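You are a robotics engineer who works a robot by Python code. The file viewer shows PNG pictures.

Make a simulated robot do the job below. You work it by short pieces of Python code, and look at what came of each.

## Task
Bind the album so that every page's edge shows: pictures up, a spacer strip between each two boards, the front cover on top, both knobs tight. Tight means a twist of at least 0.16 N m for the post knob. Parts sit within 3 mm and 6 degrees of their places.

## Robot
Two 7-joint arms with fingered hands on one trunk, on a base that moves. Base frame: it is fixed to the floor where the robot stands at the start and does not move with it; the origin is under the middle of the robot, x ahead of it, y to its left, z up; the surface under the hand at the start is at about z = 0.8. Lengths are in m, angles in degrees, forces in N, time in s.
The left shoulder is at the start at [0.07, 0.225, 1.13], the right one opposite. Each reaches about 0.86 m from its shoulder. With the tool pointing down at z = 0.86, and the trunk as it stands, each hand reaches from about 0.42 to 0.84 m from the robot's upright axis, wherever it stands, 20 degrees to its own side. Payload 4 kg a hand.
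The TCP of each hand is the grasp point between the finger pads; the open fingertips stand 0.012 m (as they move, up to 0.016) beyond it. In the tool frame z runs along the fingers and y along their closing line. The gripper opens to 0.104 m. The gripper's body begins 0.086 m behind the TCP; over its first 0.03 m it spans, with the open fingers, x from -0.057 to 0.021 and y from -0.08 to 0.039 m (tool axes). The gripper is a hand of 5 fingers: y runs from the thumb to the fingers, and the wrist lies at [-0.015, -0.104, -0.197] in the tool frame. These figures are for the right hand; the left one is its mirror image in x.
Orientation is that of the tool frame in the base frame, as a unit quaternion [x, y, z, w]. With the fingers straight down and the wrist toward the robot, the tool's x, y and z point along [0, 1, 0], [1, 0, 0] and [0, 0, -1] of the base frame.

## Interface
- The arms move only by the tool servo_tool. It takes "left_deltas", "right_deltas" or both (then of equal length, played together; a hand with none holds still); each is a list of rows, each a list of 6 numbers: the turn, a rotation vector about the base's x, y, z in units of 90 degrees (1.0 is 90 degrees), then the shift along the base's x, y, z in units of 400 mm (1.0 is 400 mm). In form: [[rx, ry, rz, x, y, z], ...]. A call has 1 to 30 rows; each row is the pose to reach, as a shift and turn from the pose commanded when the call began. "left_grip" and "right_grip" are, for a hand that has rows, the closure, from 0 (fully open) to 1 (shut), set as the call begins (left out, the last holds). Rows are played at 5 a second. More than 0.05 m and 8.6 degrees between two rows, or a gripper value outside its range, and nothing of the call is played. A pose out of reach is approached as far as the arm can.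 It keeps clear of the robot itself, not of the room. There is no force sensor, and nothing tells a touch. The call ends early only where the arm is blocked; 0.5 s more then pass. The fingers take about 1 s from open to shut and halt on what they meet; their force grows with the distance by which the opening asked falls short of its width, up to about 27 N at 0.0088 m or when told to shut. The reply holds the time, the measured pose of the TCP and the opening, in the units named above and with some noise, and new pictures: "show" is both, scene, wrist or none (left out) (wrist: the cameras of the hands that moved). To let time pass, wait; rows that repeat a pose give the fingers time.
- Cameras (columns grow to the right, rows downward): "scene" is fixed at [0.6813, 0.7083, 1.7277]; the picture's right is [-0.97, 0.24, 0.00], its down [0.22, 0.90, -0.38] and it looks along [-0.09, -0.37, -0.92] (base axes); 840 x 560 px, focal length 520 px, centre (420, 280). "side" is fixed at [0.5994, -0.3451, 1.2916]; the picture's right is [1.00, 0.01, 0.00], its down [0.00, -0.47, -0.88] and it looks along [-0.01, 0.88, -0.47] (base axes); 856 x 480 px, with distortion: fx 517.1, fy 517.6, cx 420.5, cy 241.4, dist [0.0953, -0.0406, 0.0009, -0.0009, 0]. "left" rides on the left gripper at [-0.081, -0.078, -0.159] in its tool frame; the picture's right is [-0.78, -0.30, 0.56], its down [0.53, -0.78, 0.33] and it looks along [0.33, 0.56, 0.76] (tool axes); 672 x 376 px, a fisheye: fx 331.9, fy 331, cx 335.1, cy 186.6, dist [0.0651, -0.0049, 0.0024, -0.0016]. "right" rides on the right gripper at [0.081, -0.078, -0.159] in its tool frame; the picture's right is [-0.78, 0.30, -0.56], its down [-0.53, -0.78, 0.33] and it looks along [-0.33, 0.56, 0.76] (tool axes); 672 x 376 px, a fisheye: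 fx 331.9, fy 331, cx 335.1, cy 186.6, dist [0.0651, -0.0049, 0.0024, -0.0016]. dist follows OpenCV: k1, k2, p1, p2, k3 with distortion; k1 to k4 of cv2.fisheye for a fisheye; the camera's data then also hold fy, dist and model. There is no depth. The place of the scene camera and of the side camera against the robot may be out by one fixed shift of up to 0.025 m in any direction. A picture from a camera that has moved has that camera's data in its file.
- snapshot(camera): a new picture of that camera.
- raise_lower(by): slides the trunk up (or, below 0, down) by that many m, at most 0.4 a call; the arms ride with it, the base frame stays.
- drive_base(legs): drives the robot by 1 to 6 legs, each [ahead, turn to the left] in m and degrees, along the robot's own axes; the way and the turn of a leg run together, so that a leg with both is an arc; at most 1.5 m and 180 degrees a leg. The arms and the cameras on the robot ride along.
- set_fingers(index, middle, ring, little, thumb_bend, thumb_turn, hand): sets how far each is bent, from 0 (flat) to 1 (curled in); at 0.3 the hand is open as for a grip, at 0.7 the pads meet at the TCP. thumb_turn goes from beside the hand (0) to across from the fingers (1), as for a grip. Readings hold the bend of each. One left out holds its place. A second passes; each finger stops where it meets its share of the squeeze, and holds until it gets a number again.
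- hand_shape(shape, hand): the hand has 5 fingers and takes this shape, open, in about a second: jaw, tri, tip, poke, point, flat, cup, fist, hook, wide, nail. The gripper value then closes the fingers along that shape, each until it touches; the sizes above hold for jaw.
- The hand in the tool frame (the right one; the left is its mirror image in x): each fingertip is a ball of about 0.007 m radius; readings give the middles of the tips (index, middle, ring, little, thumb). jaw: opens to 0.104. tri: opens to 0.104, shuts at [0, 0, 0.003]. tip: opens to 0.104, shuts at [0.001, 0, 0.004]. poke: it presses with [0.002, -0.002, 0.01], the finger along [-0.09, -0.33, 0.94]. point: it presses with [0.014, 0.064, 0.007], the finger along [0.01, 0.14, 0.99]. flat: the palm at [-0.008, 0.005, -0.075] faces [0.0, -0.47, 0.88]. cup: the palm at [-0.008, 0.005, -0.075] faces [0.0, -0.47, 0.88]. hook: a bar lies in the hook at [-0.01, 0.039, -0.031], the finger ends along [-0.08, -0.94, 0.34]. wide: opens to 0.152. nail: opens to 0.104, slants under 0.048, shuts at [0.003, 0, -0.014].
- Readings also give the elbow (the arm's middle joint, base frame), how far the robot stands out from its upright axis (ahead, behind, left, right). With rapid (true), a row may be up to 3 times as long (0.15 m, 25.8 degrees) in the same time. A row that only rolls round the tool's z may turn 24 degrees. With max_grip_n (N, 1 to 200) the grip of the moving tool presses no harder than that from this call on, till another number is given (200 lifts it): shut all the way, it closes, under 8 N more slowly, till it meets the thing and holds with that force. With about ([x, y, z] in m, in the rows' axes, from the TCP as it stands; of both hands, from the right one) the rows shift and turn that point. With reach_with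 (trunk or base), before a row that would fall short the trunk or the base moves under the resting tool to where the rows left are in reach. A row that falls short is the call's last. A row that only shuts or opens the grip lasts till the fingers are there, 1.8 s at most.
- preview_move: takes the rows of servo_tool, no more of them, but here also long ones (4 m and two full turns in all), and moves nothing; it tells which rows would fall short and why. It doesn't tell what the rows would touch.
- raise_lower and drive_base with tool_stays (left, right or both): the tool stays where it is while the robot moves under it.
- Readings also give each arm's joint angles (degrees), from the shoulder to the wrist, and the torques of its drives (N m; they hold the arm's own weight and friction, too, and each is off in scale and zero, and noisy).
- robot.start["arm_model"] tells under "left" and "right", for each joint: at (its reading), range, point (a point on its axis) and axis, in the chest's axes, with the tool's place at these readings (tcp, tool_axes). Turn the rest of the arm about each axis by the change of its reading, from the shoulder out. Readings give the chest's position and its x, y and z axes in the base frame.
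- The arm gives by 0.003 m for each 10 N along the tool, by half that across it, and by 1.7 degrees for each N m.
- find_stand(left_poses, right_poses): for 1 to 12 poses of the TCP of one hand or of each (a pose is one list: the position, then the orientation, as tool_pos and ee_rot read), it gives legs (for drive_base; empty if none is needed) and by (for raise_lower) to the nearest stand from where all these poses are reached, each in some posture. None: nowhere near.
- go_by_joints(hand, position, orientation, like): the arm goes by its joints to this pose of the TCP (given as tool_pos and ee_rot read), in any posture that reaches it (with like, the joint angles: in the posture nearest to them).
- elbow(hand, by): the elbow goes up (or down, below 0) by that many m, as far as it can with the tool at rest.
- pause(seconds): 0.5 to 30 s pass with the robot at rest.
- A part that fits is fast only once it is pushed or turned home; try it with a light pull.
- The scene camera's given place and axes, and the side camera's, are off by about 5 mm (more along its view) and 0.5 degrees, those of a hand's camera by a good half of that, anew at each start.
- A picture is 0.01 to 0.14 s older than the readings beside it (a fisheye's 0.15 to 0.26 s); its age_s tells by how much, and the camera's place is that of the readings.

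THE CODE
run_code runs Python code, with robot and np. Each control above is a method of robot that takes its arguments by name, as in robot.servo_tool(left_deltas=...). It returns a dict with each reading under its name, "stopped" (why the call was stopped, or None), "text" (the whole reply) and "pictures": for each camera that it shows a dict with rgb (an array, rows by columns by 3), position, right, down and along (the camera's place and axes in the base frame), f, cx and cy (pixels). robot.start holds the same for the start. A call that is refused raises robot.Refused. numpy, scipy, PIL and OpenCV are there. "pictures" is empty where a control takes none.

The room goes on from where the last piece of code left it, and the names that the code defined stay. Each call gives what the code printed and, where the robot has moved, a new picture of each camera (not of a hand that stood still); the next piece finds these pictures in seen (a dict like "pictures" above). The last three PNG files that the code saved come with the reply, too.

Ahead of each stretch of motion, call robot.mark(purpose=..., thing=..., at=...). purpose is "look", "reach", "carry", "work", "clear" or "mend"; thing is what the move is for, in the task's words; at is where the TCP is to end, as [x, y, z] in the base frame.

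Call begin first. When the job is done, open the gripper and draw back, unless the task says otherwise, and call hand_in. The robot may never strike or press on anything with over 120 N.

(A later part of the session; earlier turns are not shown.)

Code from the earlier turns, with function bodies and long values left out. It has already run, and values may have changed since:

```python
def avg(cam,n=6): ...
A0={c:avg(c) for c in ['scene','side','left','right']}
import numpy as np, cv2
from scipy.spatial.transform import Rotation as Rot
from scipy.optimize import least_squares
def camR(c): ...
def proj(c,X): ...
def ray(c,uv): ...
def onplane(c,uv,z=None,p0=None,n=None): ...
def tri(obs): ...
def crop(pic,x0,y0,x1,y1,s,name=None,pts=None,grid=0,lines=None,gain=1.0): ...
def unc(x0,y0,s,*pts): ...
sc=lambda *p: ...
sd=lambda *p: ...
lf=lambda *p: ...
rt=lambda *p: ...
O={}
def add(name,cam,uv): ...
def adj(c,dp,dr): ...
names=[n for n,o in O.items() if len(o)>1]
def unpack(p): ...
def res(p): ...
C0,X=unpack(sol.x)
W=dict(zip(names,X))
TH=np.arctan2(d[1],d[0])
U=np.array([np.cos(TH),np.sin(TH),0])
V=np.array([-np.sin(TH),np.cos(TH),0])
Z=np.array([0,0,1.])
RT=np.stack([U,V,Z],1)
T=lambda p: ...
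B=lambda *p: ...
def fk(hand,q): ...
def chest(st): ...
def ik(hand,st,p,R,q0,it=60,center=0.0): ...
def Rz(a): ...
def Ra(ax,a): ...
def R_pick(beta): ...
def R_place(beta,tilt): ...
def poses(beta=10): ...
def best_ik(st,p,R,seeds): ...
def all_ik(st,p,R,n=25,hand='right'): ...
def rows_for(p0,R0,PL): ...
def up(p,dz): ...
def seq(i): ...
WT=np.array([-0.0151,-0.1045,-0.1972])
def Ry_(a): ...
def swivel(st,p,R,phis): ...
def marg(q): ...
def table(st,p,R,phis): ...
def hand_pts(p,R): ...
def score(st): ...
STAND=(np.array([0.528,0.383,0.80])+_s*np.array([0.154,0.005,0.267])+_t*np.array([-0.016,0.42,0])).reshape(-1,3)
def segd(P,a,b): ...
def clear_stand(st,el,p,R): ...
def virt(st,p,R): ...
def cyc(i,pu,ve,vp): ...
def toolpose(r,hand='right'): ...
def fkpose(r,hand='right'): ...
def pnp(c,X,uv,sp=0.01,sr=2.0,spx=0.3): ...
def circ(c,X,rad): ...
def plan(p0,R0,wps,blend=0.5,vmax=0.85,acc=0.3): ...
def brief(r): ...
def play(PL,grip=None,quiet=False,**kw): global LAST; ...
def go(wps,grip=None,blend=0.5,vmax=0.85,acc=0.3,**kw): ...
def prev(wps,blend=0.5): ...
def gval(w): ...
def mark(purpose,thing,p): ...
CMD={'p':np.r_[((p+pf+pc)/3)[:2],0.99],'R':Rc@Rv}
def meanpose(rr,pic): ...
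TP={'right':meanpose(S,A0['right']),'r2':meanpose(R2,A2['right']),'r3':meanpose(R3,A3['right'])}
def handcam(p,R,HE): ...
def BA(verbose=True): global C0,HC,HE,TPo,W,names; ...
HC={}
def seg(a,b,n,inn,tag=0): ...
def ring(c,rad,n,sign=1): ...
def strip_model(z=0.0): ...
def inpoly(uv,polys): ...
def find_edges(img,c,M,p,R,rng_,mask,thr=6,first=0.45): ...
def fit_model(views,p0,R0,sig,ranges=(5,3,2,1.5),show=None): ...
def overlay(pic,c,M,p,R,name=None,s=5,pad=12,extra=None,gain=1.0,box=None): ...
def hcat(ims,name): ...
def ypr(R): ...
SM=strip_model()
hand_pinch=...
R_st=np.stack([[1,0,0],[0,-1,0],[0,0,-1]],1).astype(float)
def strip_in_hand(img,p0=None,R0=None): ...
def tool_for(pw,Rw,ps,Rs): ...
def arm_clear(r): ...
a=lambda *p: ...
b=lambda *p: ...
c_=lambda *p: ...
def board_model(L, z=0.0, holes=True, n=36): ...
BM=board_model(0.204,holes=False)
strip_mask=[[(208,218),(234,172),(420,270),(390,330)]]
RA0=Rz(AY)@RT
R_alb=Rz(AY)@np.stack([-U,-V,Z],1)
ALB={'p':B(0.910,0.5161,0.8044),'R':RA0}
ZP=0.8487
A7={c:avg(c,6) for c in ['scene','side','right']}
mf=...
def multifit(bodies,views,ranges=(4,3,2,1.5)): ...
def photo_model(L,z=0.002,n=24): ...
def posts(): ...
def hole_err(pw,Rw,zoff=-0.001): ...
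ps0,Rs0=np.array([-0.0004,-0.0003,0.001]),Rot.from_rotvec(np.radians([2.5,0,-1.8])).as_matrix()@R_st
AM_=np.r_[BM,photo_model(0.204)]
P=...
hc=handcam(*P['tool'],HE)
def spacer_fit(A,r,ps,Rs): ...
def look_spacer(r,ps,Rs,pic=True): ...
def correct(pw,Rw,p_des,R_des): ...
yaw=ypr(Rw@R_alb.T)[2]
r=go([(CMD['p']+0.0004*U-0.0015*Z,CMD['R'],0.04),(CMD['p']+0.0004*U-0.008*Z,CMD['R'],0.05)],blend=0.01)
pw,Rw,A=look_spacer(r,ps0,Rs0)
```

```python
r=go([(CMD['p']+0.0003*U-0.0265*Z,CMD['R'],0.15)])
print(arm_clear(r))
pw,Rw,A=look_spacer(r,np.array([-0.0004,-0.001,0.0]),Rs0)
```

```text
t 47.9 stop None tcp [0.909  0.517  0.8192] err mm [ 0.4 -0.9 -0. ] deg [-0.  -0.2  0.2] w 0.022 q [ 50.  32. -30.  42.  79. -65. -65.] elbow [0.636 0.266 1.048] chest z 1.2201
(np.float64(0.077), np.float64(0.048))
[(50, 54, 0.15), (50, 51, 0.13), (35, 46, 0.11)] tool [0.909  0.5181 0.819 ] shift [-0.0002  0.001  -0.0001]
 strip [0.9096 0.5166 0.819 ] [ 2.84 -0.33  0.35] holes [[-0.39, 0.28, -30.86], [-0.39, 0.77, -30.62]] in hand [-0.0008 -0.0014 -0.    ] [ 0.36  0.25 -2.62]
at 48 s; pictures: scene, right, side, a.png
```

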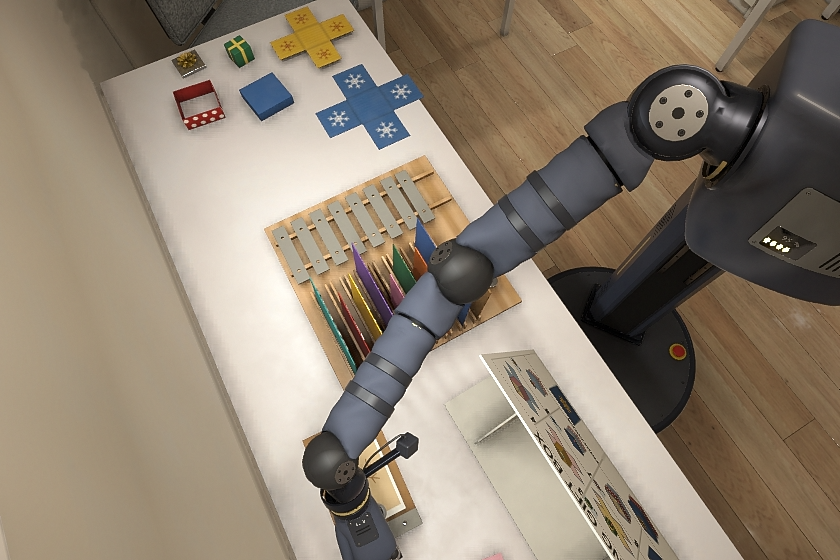

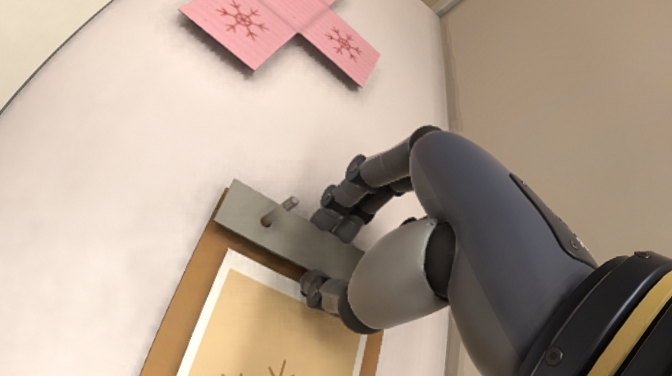

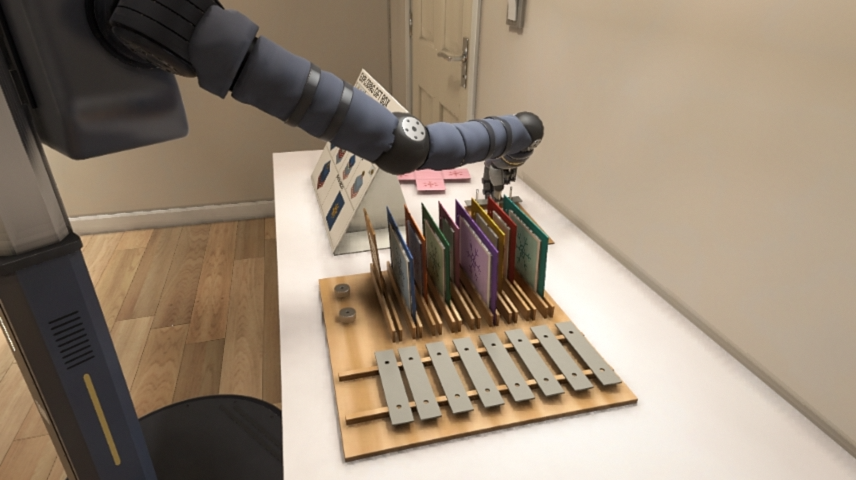

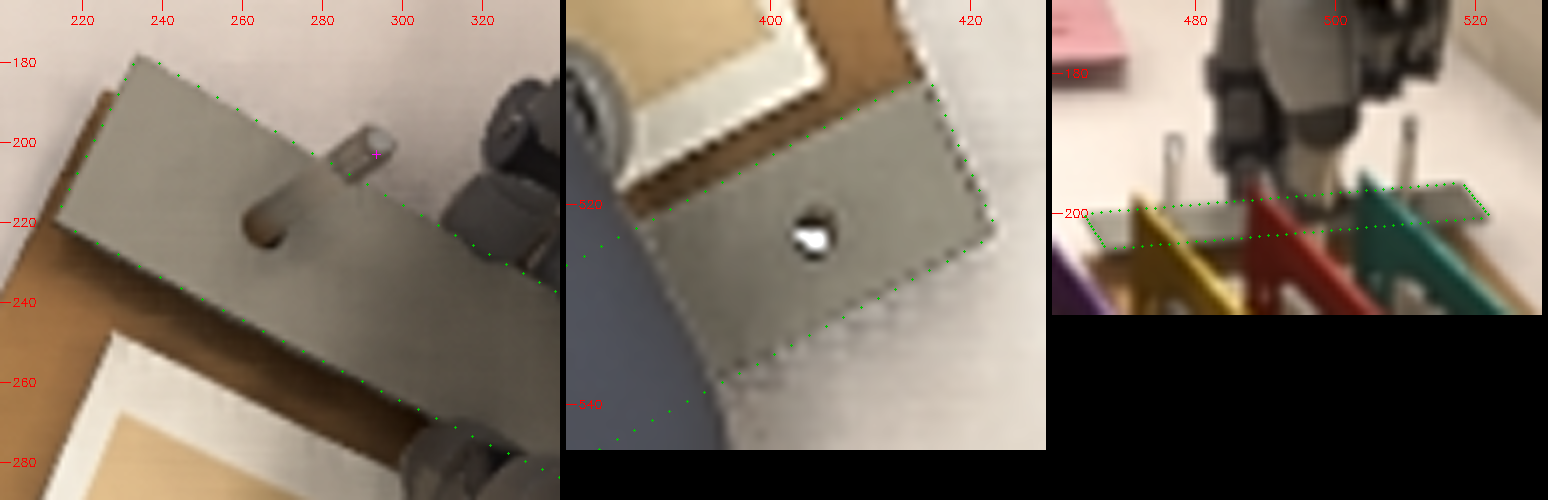

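```python
chk=r'''
PLEN=dict(purple=.192,blue=.180,teal=.168,green=.156,yellow=.144,orange=.132,red=.120,pink=.108,cover=.096)
SLOT=dict(cover=.5985,blue=.6285,orange=.6585,green=.6885,pink=.7185,purple=.7485,yellow=.7785,red=.8085,teal=.8385)
INRACK=list(PLEN)
def page_pose(n,lean=-4.0,du=0.0,dv=0.0):
    # board frame: origin between the holes on the picture face, x up, y toward the spine (+V), z = out of the picture (-U)
    R=Ra(V,lean)@np.stack([Z,V,-U],1); return B(SLOT[n]+du,0.2703+dv,0.808)+R@np.array([0.065,0,0.001]),R
def page_cloud(p,R,L,nx=8,ny=12):
    g=np.stack(np.meshgrid(np.linspace(-.065,.065,nx),np.linspace(.013-L,.013,ny),[-.001]),-1).reshape(-1,3); return p+g@R.T
PPOSE={n:page_pose(n) for n in PLEN}
HS=np.array([[.008,.02,.004,.008],[-.01,.02,.004,.008],[0,-.02,.003,.008],[.008,.036,-.012,.01],[-.01,.038,-.012,.01],[.01,.04,-.035,.011],[-.01,.042,-.035,.011],[0,-.032,-.018,.011],
 [-.027,.02,-.04,.011],[-.043,.015,-.045,.011],[.008,.022,-.072,.017],[-.015,.022,-.075,.017],[-.04,.012,-.075,.017],[0,-.042,-.06,.018],[-.002,-.02,-.1,.027],[-.032,-.02,-.1,.027],
 [-.015,-.062,-.143,.04],[-.015,-.104,-.197,.047],[.085,-.084,-.168,.028]])
def obstacles(skip=()):
    O_={'stand':STAND}
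    for n in INRACK:
        if n not in skip: O_[n]=T(page_cloud(*PPOSE[n],PLEN[n],14,20))
    O_['rails']=np.stack(np.meshgrid(np.linspace(.592,.846,30),np.linspace(.088,.286,20),[.828]),-1).reshape(-1,3)
    O_['strips']=np.stack(np.meshgrid(np.linspace(.505,.855,30),np.linspace(-.068,.063,14),[.822]),-1).reshape(-1,3)
    O_['posts']=np.array([np.r_[T(p)[:2],z] for p in posts() for z in np.linspace(.805,.85,10)])
    return O_
from scipy.spatial import cKDTree
def check(PL,held=None,skip=(),phi=(40,75),first=0,last=0):
    O_=obstacles(skip); K={k:cKDTree(v) for k,v in O_.items()}; best={}
    def upd(k,d,i):
        if k not in best or d<best[k][0]: best[k]=(round(float(d),3),i)
    mm=99
    for i,(p,R) in enumerate(PL):
        if i<first or i>=len(PL)-last: continue
        S_=np.c_[T(p+HS[:,:3]@R.T),HS[:,3]]; sets={'hand':S_}
        t=table(STN,p,R,np.array(phi,float))
        if t is None: upd('unreach',-1,i); continue
        mm=min(mm,np.maximum(marg(t[0]),marg(t[1])).max()); w=T(p+R@WT)
        sets['arm']=np.concatenate([np.c_[np.linspace(e,w,12),np.linspace(.052,.042,12)] for e in t[2]])
        if held is not None: sets['held']=np.c_[T(p+held@R.T),np.zeros(len(held))]
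        for a,S_ in sets.items():
            for k in K: upd(a+'-'+k,(K[k].query(S_[:,:3])[0]-S_[:,3]).min(),i)
            upd(a+'-wall',(1.065-S_[:,0]-S_[:,3]).min(),i); on=S_[:,0]>0.38
            if on.any(): upd(a+'-table',(S_[on,2]-S_[on,3]-0.801).min(),i)
    print(len(PL),'rows, joint margin',round(mm),{k:v for k,v in sorted(best.items(),key=lambda a:a[1][0]) if v[0]<0.035})
def Rmix(Ra_,Rb,s): return Rot.from_rotvec(Rot.from_matrix(Rb@Ra_.T).as_rotvec()*s).as_matrix()@Ra_
'''
open('chk.py','w').write(chk); exec(chk)
x,y,h=r['robot x, y, heading']; STN=(*T([x,y,0])[:2],h-np.degrees(TH),1.22); print(STN)
def page_edges(L):
    # top edge and free end of the picture face, and the photo's top and free edges
    return np.r_[seg((.065,.008,0),(.065,.016-L,0),30,(-1,0,0)),seg((.062,.013-L,0),(-.04,.013-L,0),24,(0,1,0))]
PPOSE['purple']=page_pose('purple',-4.2); PPOSE['cover']=page_pose('cover',-7.5)
n='purple'
sd_=avg('side',6)
ims=[]
for n in ('purple','blue','teal'):
    P,info=multifit({'part':(*PPOSE[n],[.0003,.002,.001,.3,3,.1])},[(sd_['rgbf'],C0['side'],page_edges(PLEN[n]),'part',[],0.3)],ranges=(4,3,2,1.5))
    p,R=P['part']; print(n,info,T(p),ypr(R@np.stack([Z,V,-U],1).T),'free top',T(p+R@np.array([.065,.013-PLEN[n],0])))
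    ims.append(overlay(sd_,C0['side'],page_edges(PLEN[n]),p,R,s=6)); PPOSE[n]=(p,R)
hcat(ims,'a.png')
```

```text
(np.float64(0.16878782382861912), np.float64(0.40791024812720633), np.float64(35.1863325810558), 1.22)
purple [(44, 54, 0.22)] [0.7414 0.2675 0.8725] [ 0.09 -2.85 -0.33] free top [0.7372 0.0884 0.9371]
blue [(47, 54, 0.17)] [0.6226 0.2676 0.8726] [ 0.07 -3.85 -0.41] free top [0.6171 0.1005 0.9372]
teal [(53, 54, 0.08)] [0.8307 0.2696 0.8724] [ 0.02 -3.22  0.05] free top [0.8272 0.1146 0.9373]
at 48 s; pictures: a.png
```

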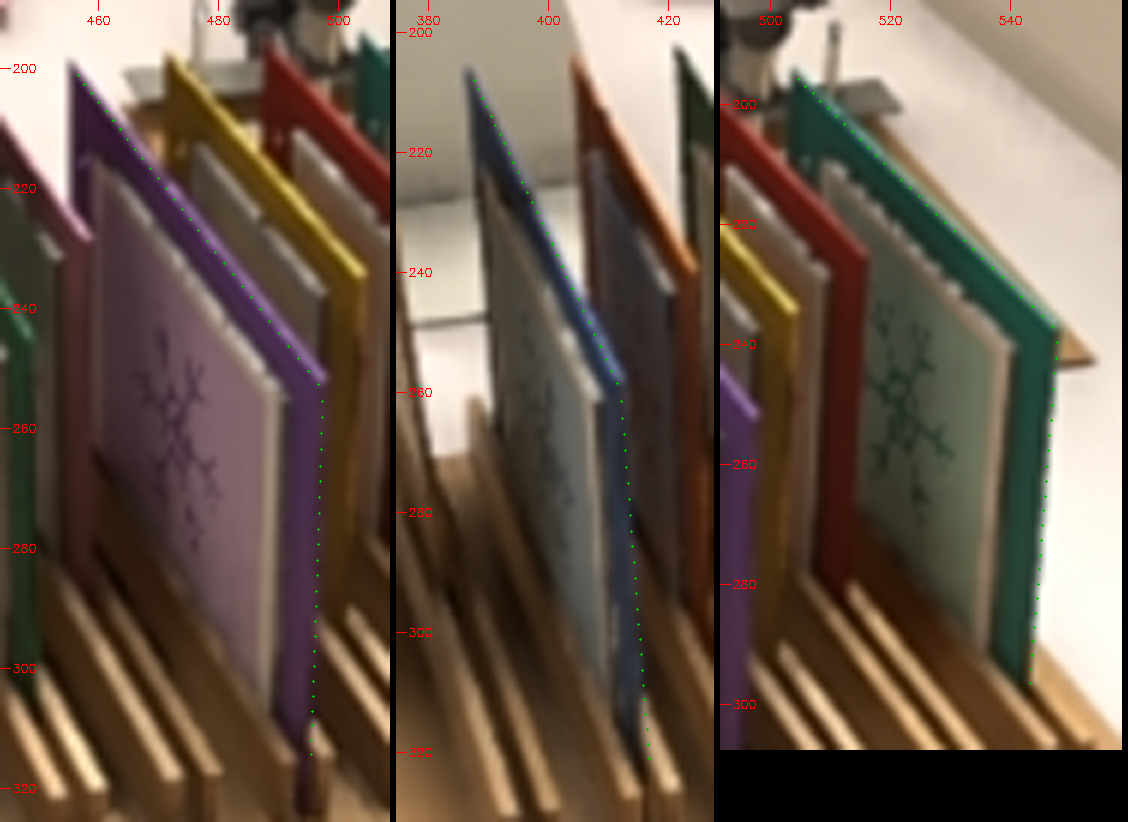

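```python
for n in PLEN:
    if n!='cover': PPOSE[n]=page_pose(n,-3.7,du=-0.0015)
def page_grasp(n,inset=0.022,zg=0.900):
    p,R=PPOSE[n]; x=(zg-p[2])/R[2,0]
    g=p+R@np.array([x,0.013-PLEN[n]+inset,0.0 if n!='cover' else -0.001])
    return g,np.stack([R[:,0],-R[:,2],R[:,1]],1)
g,Rg=page_grasp('purple'); print(T(g))
p0_,R0_=CMD['p'].copy(),CMD['R'].copy()
def to_page(n,back=0.045):
    g,Rg=page_grasp(n); p0_,R0_=CMD['p'].copy(),CMD['R'].copy(); u=T(g)[0]
    return [(np.r_[p0_[:2],0.885],R0_,0.5),(B(0.90,0.40,0.955),Rmix(R0_,Rg,0.1)),(B((0.9+u)/2,0.15,1.01),Rmix(R0_,Rg,0.55)),(up(g-0.09*V,0.055),Rmix(R0_,Rg,0.92)),(g-back*V,Rg,0.6)]
wp=to_page('purple'); PL=plan(CMD['p'],CMD['R'],wp,blend=0.6); check(PL,first=3); prev(wp,0.6)
```

```text
[0.74   0.1133 0.9   ]
23 rows, joint margin 17 {'hand-strips': (0.018, 22), 'hand-purple': (0.019, 22), 'hand-table': (0.03, 22), 'arm-strips': (0.033, 22), 'hand-teal': (0.034, 9)}
23 rows; every row is in reach
at 48 s; pictures: scene, side
```

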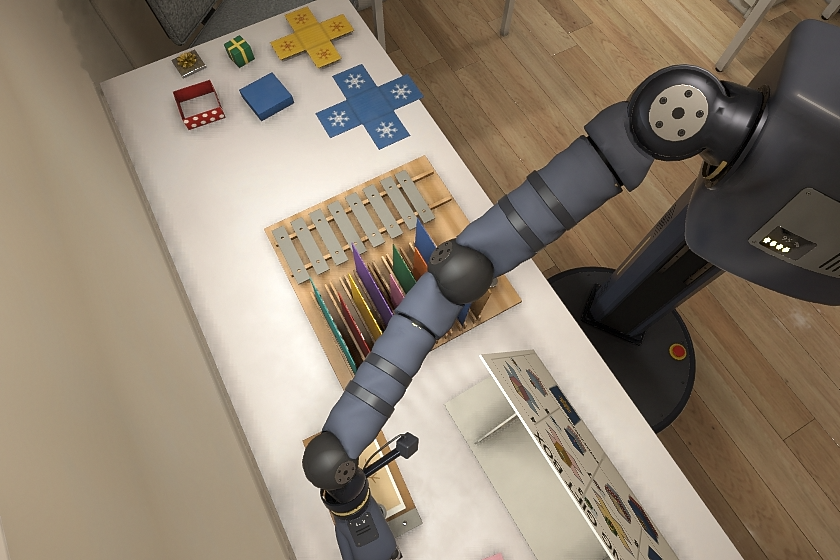

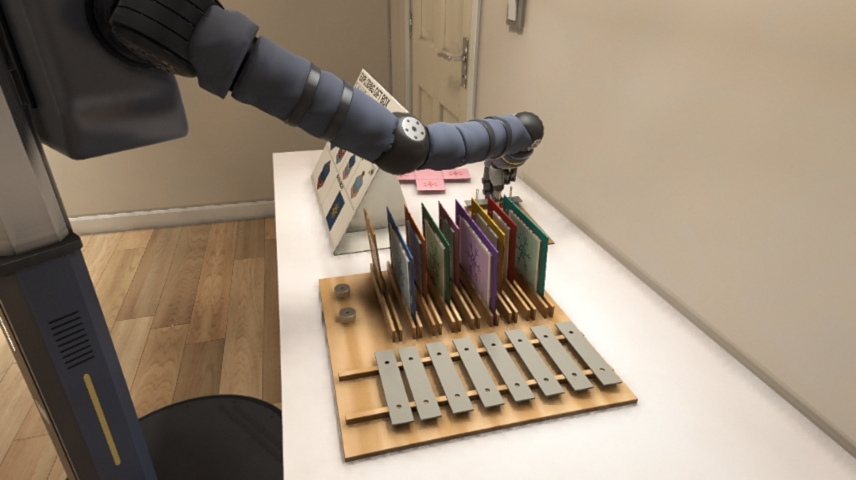

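```python
def release_strip(name):
    p1=np.r_[CMD['p'][:2],0.885]; mark('clear',name,p1)
    PL=[(CMD['p'],CMD['R'])]*2+plan(CMD['p'],CMD['R'],[(p1,CMD['R'],0.5)])
    return play(PL,grip=gval(0.033))
r=release_strip('first spacer strip')
A8={c:avg(c,3) for c in ['right']}
crop(A8['right'],160,170,400,376,4,'a.png')
g,Rg=page_grasp('purple'); mark('reach','purple page',g)
wp=to_page('purple')[1:]; PL=plan(CMD['p'],CMD['R'],wp,blend=0.6); check(PL)
r=play(PL)
```

```text
t 50.4 stop None tcp [0.909  0.5165 0.8857] err mm [ 0.3 -1.4  0.7] deg [-0.  -0.2  0.2] w 0.0313 q [ 51.  36. -29.  53.  77. -70. -56.] elbow [0.644 0.242 1.063] chest z 1.2201
21 rows, joint margin 17 {'hand-strips': (0.018, 20), 'hand-purple': (0.019, 20), 'hand-table': (0.03, 20), 'arm-strips': (0.033, 20), 'hand-teal': (0.034, 7)}
t 55.1 stop None tcp [0.7412 0.0675 0.8997] err mm [ 1.2 -0.8 -0.3] deg [ 0.2 -0.   0.5] w 0.0313 q [-25.  38.  53.  50. 138. -87. -21.] elbow [0.403 0.034 0.985] chest z 1.2186
at 55 s; pictures: scene, right, side, a.png
```

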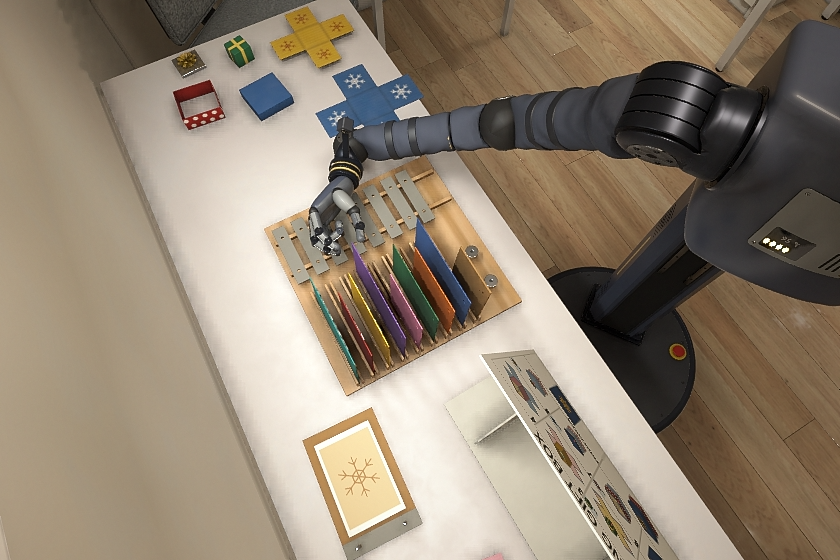

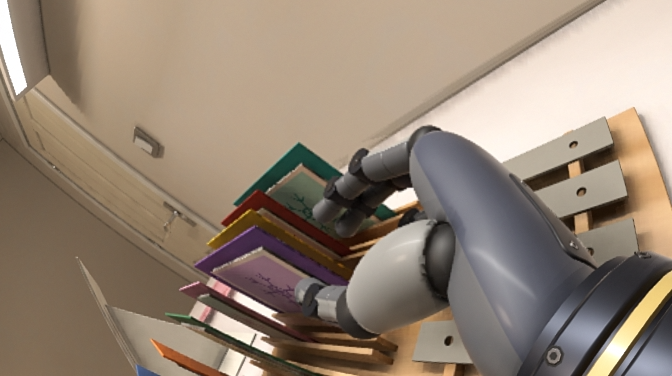

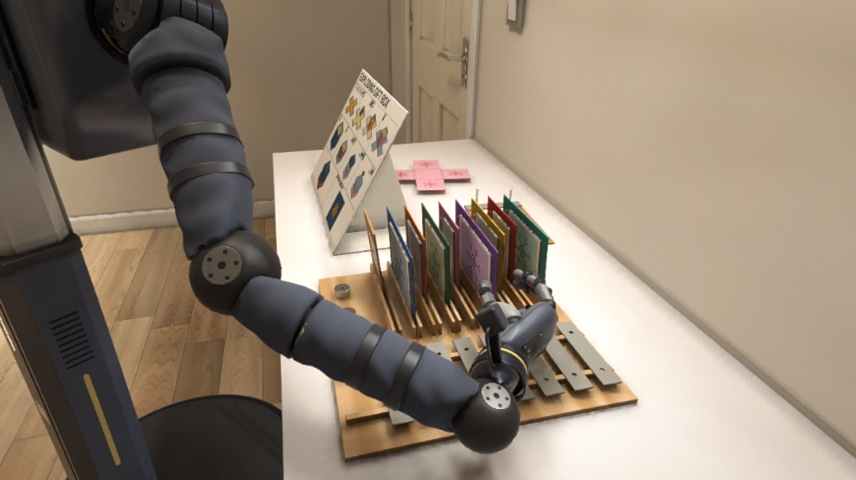

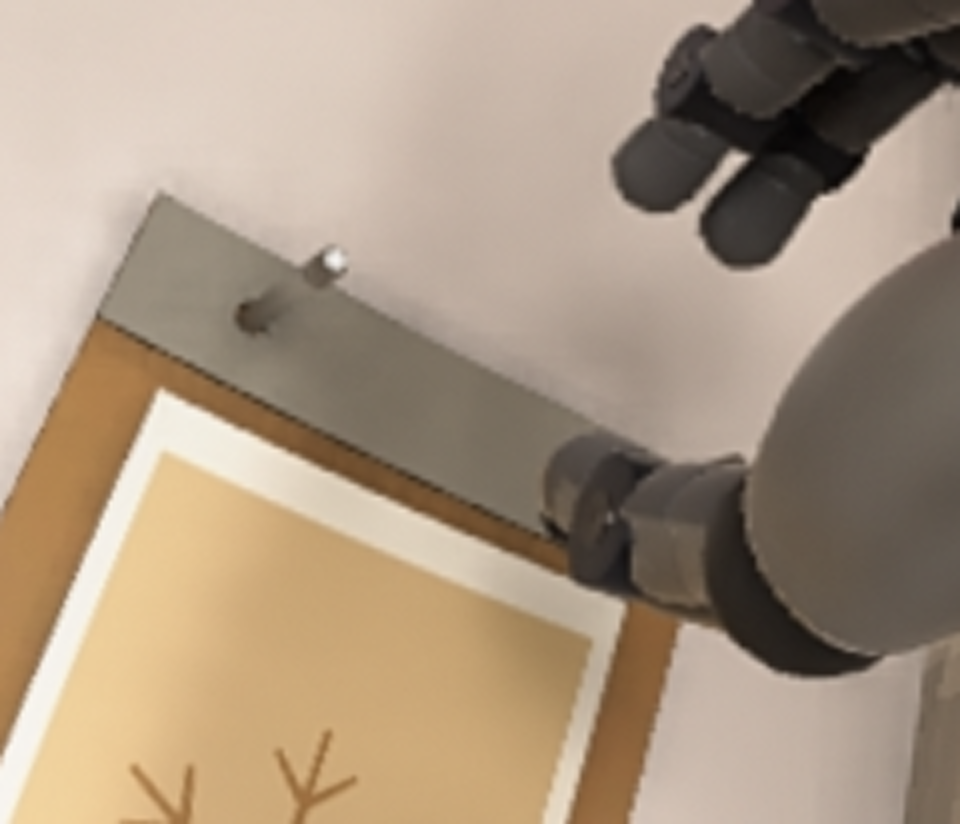

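```python
def page_full(L,photo=True):
    M=[board_model(L,holes=False,n=30)]
    if photo: M.append(photo_model(L,z=0.002,n=16))
    return np.concatenate(M)
R9=r; A9={c:avg(c,6) for c in ['scene','side','right']}; tp9=meanpose(r,A9['right']); hc=handcam(*tp9,HE)
print(T(tp9[0]),T(CMD['p']))
n='purple'
im1=overlay(A9['right'],hc,page_full(PLEN[n]),*PPOSE[n],s=4,box=(140,130,400,376))
im2=crop(A9['right'],400,90,672,376,3,pts=proj(hc,np.array([W[k] for k in names])),grid=20)
hcat([im1,im2],'a.png')
overlay(A9['scene'],C0['scene'],page_full(PLEN[n],False),*PPOSE[n],'b.png',s=6,box=(300,190,430,370))
```

```text
[0.7407 0.0672 0.8989] [0.74   0.0683 0.9   ]
at 55 s; pictures: a.png, b.png
```

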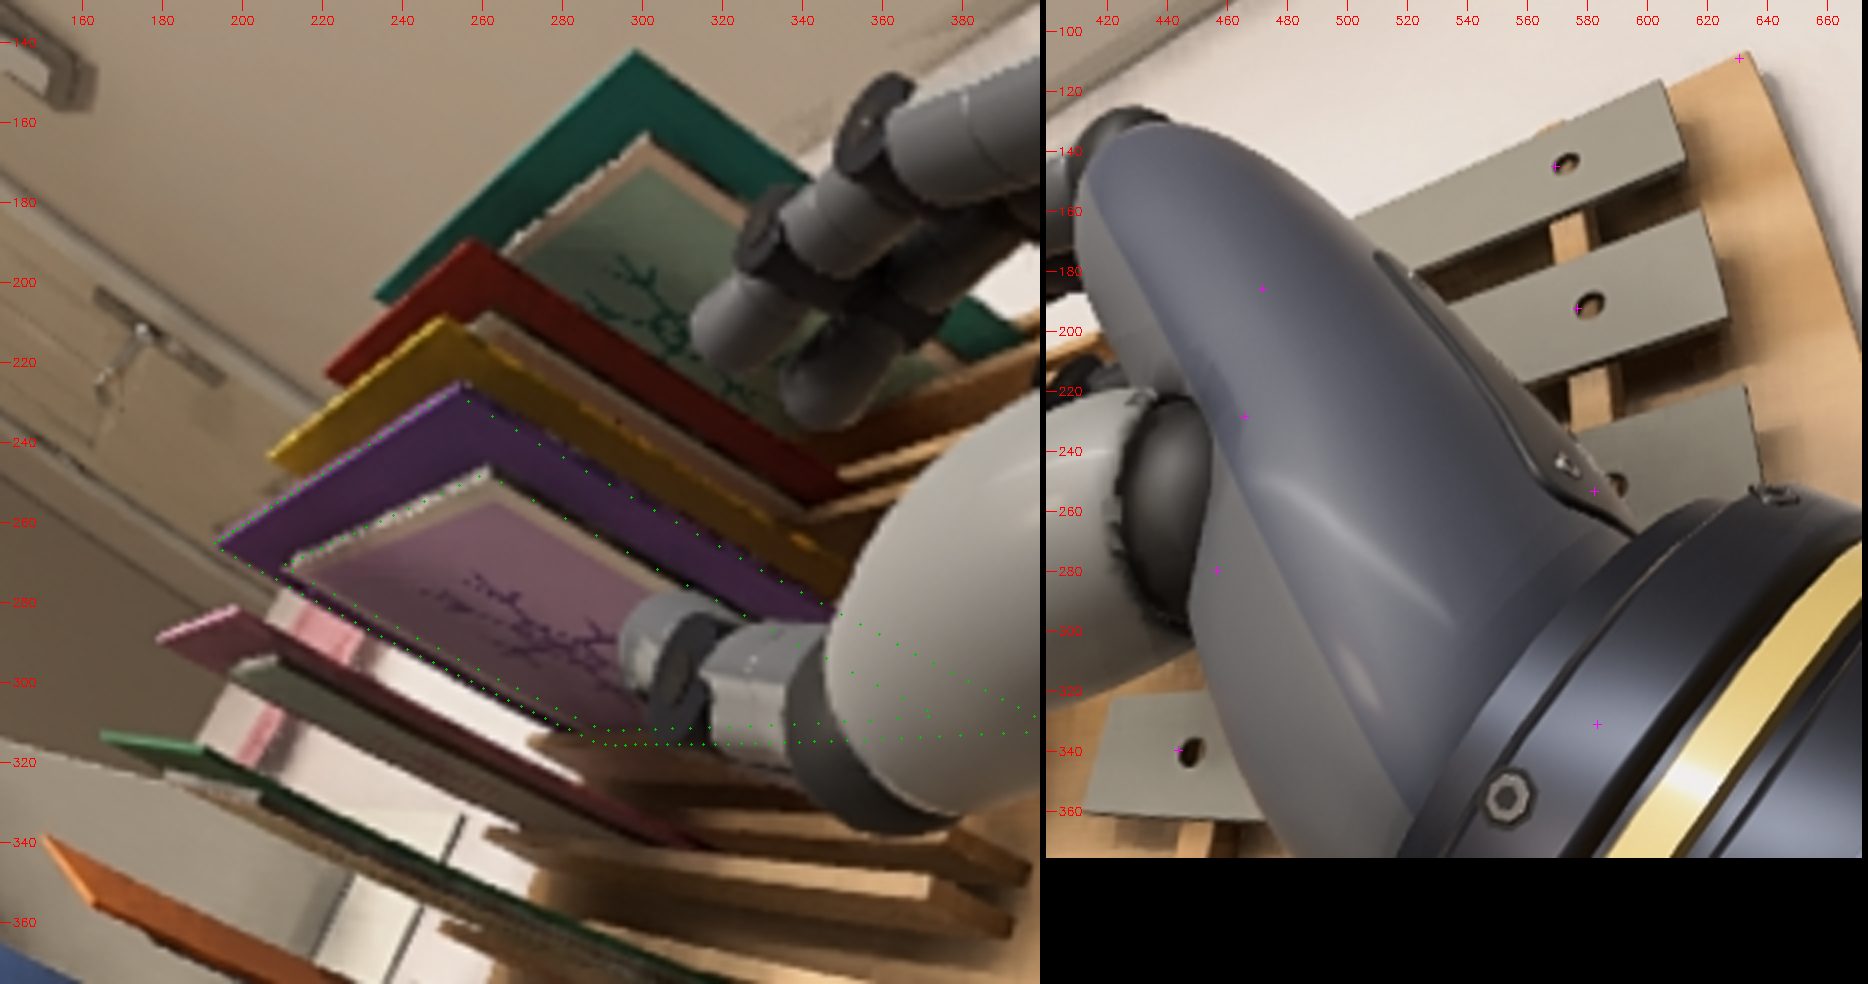

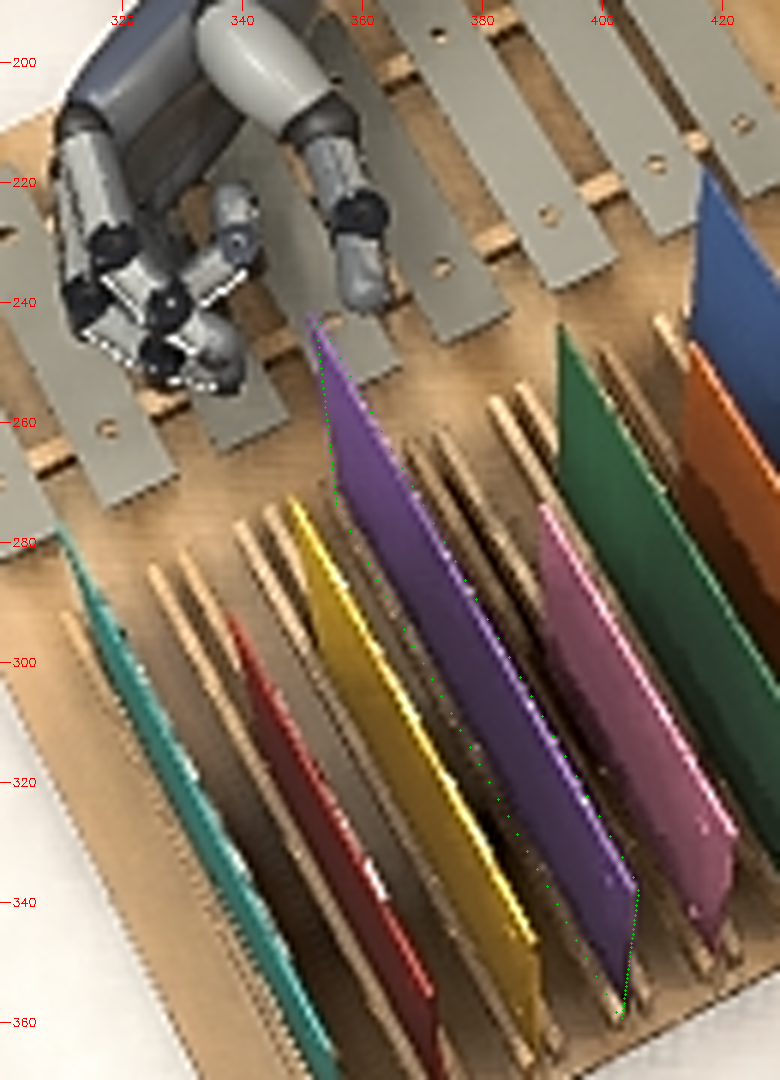

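```python
TP['r9']=tp9; HC['r9']=hc
for uv in unc(400,90,3,(520,163),(544,305),(146,751),(701,50)):
    d=[np.linalg.norm(proj(hc,W[k])[0]-uv) for k in names]; k=names[int(np.argmin(d))]; print(k,min(d)); add(k,'r9',uv)
BA(); HCT=handcam(np.zeros(3),np.eye(3),HE)
for k in ['A0','A8','P0','P1','Q0','Q1','c0','c1','c2']: print(k,T(W[k]))
g,Rg=page_grasp('purple')
r=go([(g+0.0005*V,Rg,0.3)])
r=play([(CMD['p'],CMD['R'])]*2,grip=1.0,max_grip_n=200)
print(r['right_bend'],r['right_fingertips'])
A10={c:avg(c,4) for c in ['scene','right']}
hcat([crop(A10['right'],150,140,420,376,4,grid=20),crop(A10['scene'],300,190,420,330,7,grid=20)],'a.png')
```

```text
B8 3.642633731120059
B7 4.416259019941247
A5 4.573362923551256
T1 3.696950574887973
cost 55.32431573030598 shift [-0.0085 -0.0094  0.0015] HE [-0.003   0.0048  0.003 ] [ 0.016  -0.1084  0.0678]
right [-0.0002  0.      0.0006] [-0.0097 -0.0053  0.0482]
r2 [-0.0001 -0.0004 -0.0003] [-0.0656  0.0591 -0.0934]
r3 [ 0.0005 -0.0001 -0.0002] [ 0.0229 -0.0378  0.0505]
r6 [ 0.0001 -0.0001 -0.0002] [-0.0111 -0.0013 -0.01  ]
r9 [0.     0.0009 0.0003] [ 0.0276  0.0329 -0.0267]
scene rms 0.3; side rms 0.21; left rms 0.34; right rms 0.18; r2 rms 0.18; r3 rms 0.2; r6 rms 0.12; r9 rms 0.17; r3 r3 [[0.1, -4.6], [-0.7, -0.9], [-0.2, 0.1], [1.9, 5.5]]
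r2 r2 [[0.4, 0.9], [-0.8, -1.3], [-0.1, 0.4], [2.4, -1.5]]
r3 side [[-0.3, -1.6], [-0.3, -0.9], [-0.4, -0.7]]
r2 side [[-0.0, 0.1], [-0.0, -0.2], [-1.0, 0.5]]
A0 [0.5196 0.0368 0.8201]
A8 [0.8393 0.0366 0.8203]
P0 [0.8704 0.5188 0.8477]
P1 [0.9503 0.5141 0.8472]
Q0 [0.8708 0.5185 0.803 ]
Q1 [0.9502 0.5136 0.8036]
c0 [0.8468 0.5334 0.8026]
c1 [0.8349 0.3289 0.805 ]
c2 [0.9636 0.3214 0.8045]
t 56.5 stop None tcp [0.7392 0.1129 0.8997] err mm [-0.9 -0.9 -0.3] deg [ 0.  -0.1  0.5] w 0.0313 q [-26.  32.  52.  63. 136. -79. -18.] elbow [0.375 0.051 0.971] chest z 1.2186
t 58.6 stop None tcp [0.7392 0.1125 0.8999] err mm [-0.9 -1.3 -0.1] deg [-0.1 -0.2  0.2] w 0.0 q [-26.  32.  52.  63. 136. -79. -18.] elbow [0.374 0.05  0.971] chest z 1.2186
[0.69, 0.7, 0.99, 1.0, 0.7, 1.0] [[0.0087, 0.0061, 0.0035], [-0.0074, 0.0061, 0.0027], [-0.0254, -0.0065, -0.0615], [-0.0361, -0.0081, -0.0665], [-0.001, -0.0051, 0.0031]]
at 59 s; pictures: scene, right, side, a.png
```

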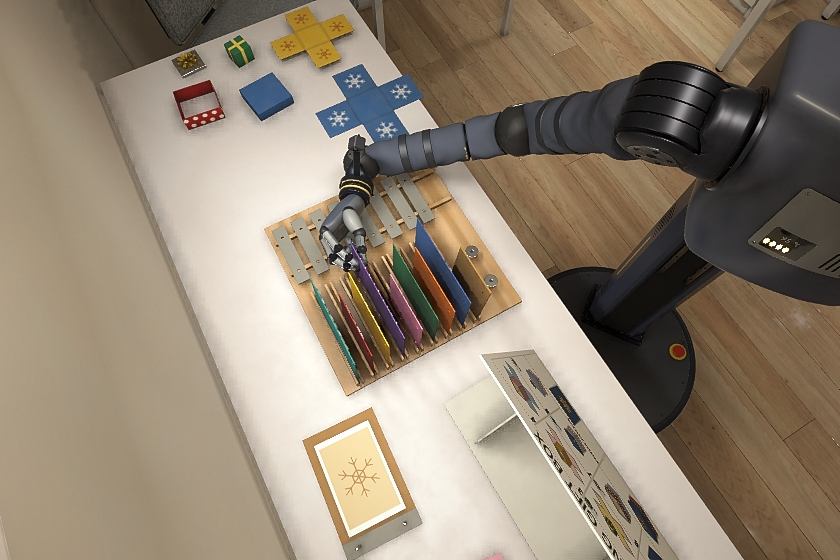

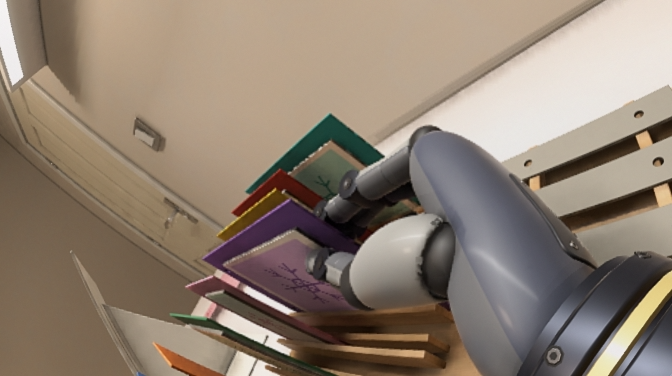

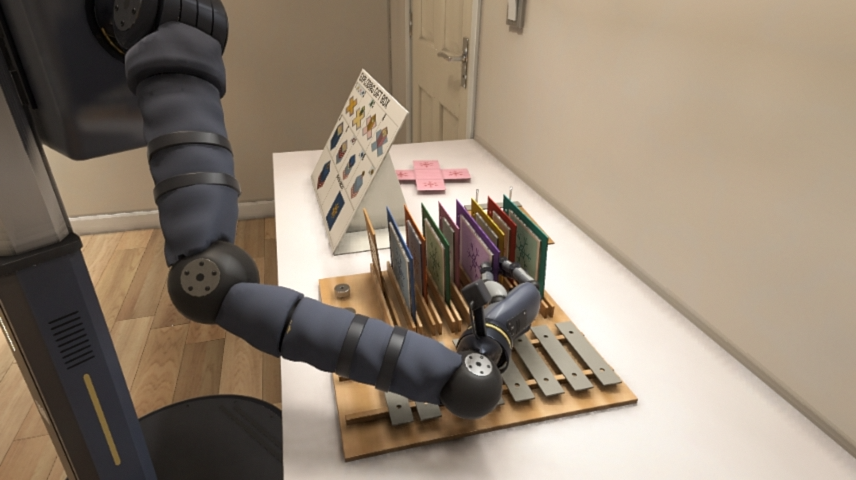

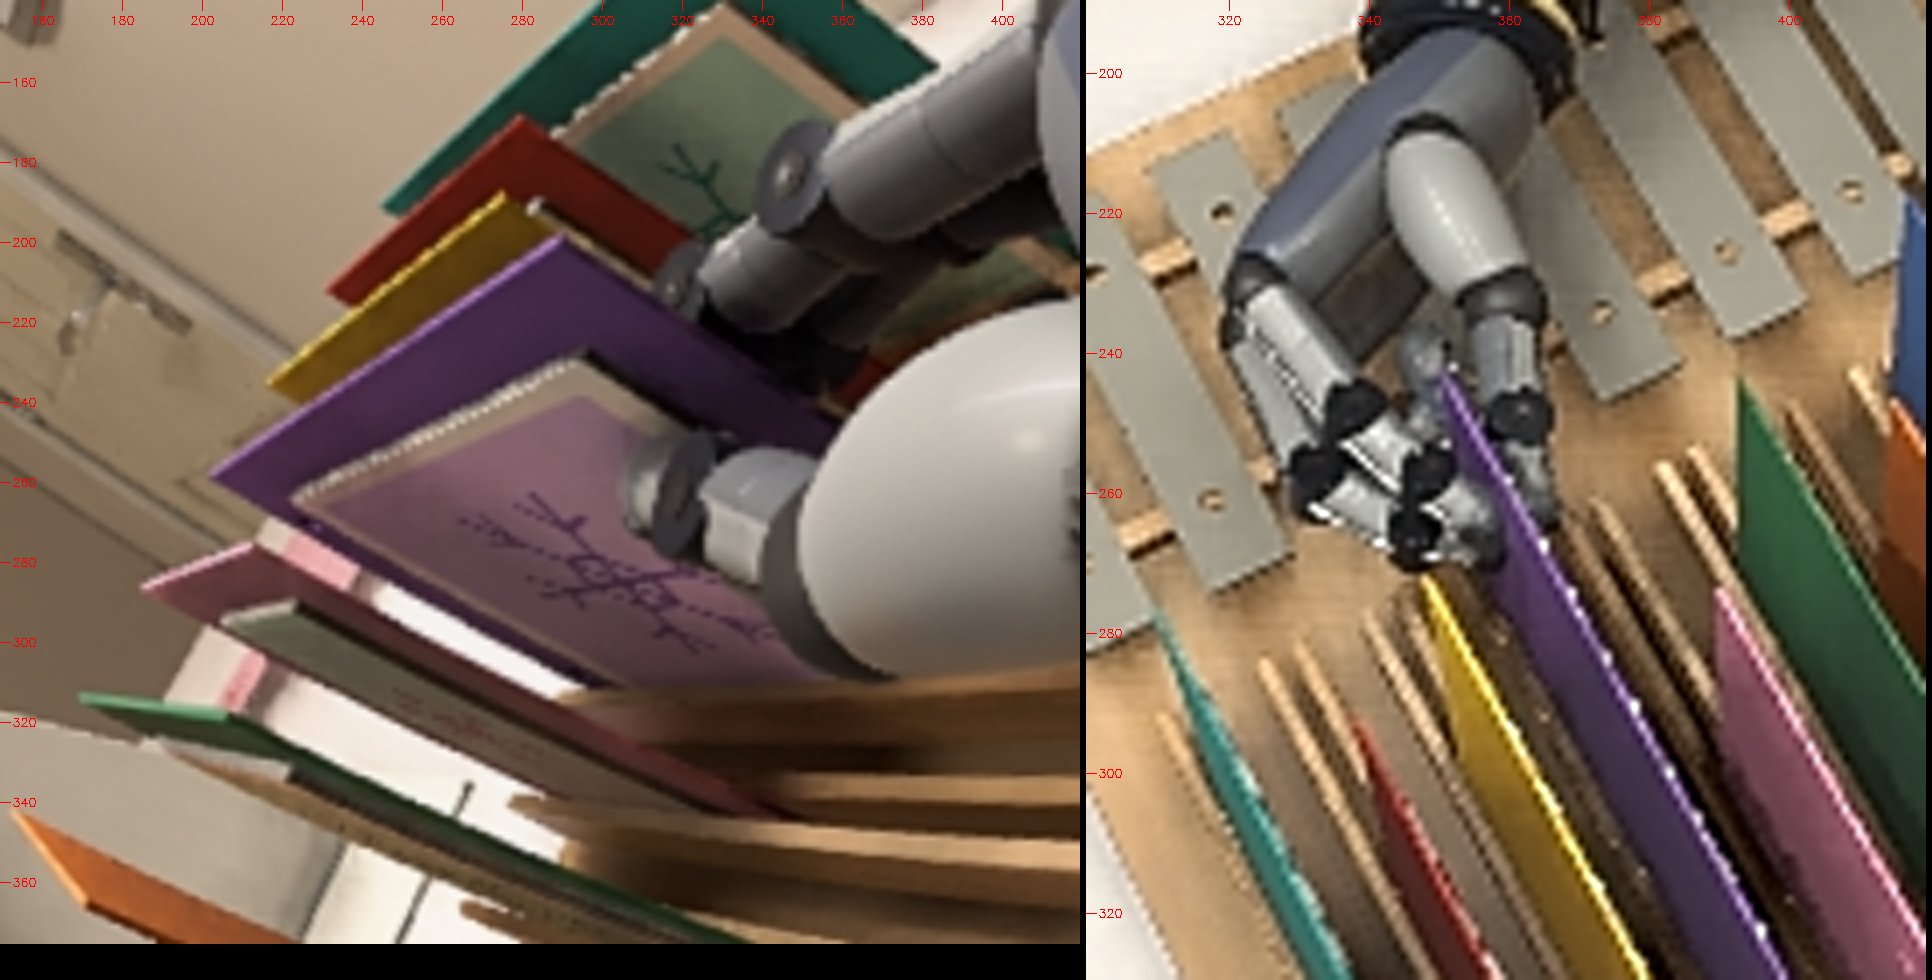

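```python
ZS=0.8202; ZP=0.8476
P,info=multifit({'alb':(B(0.9104,0.5163,0.8028),RA0,[.003,.003,.00001,.001,.001,2])},[(A0['scene']['rgbf'],C0['scene'],BM,'alb',[],0.3)],ranges=(3,2,1.5))
print(T(P['alb'][0]),ypr(P['alb'][1]@RT.T),info)
ALB={'p':P['alb'][0],'R':P['alb'][1]}; print(T(np.array(posts())),proj(C0['scene'],np.array(posts())),O['P0']['scene'],O['P1']['scene'])
n='purple'; INRACK.remove(n)
pp_,Rp_=Rg.T@(PPOSE[n][0]-CMD['p']),Rg.T@PPOSE[n][1]; print(pp_,Rp_)
mark('carry','purple page',B(0.928,0.36,0.85))
upv=PPOSE[n][1][:,0]
r=go([(CMD['p']+0.03*upv,Rg,0.3),(CMD['p']+0.15*upv+0.008*U,Rg)],blend=0.2)
print(r['right_bend'],r['right_fingertips'])
hand_page=[[(300,262),(306,243),(330,232),(352,246),(372,222),(350,215),(310,200),(335,165),(410,120),(672,120),(672,376),(350,376),(335,298),(305,285)]]
A11={c:avg(c,4) for c in ['scene','right','side']}
tp=meanpose(r,A11['right']); hc=handcam(*tp,HE); pw,Rw=tp[0]+tp[1]@pp_,tp[1]@Rp_
hcat([overlay(A11['right'],hc,page_full(PLEN[n]),pw,Rw,s=4,box=(150,160,420,376)),overlay(A11['scene'],C0['scene'],page_full(PLEN[n],False),pw,Rw,s=5,pad=25)],'a.png')
```

```text
[0.9105 0.5162 0.8028] [-0.    0.   -3.39] [(139, 139, 0.15)]
[[0.8706 0.5186 0.8476]
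 [0.9505 0.5138 0.8476]] [[404.3273 523.3521]
 [356.4029 548.6973]] [404.3214 523.4643] [356.3929 548.8214]
[-0.0273 -0.      0.1565] [[ 1.  0.  0.]
 [-0.  0. -1.]
 [ 0.  1. -0.]]
t 60.6 stop None tcp [0.7384 0.1132 1.0512] err mm [-0.  -0.6  1.5] deg [-0.1 -0.   0.4] w 0.0 q [-39.  35.  65.  88. 140. -68.   2.] elbow [0.342 0.009 1.008] chest z 1.2187
[0.69, 0.7, 1.0, 1.0, 0.7, 1.0] [[0.0076, 0.0068, 0.0041], [-0.0092, 0.006, 0.0033], [-0.0257, -0.0053, -0.0648], [-0.0369, -0.006, -0.0694], [-0.001, -0.0069, 0.0031]]
at 61 s; pictures: scene, right, side, a.png
```

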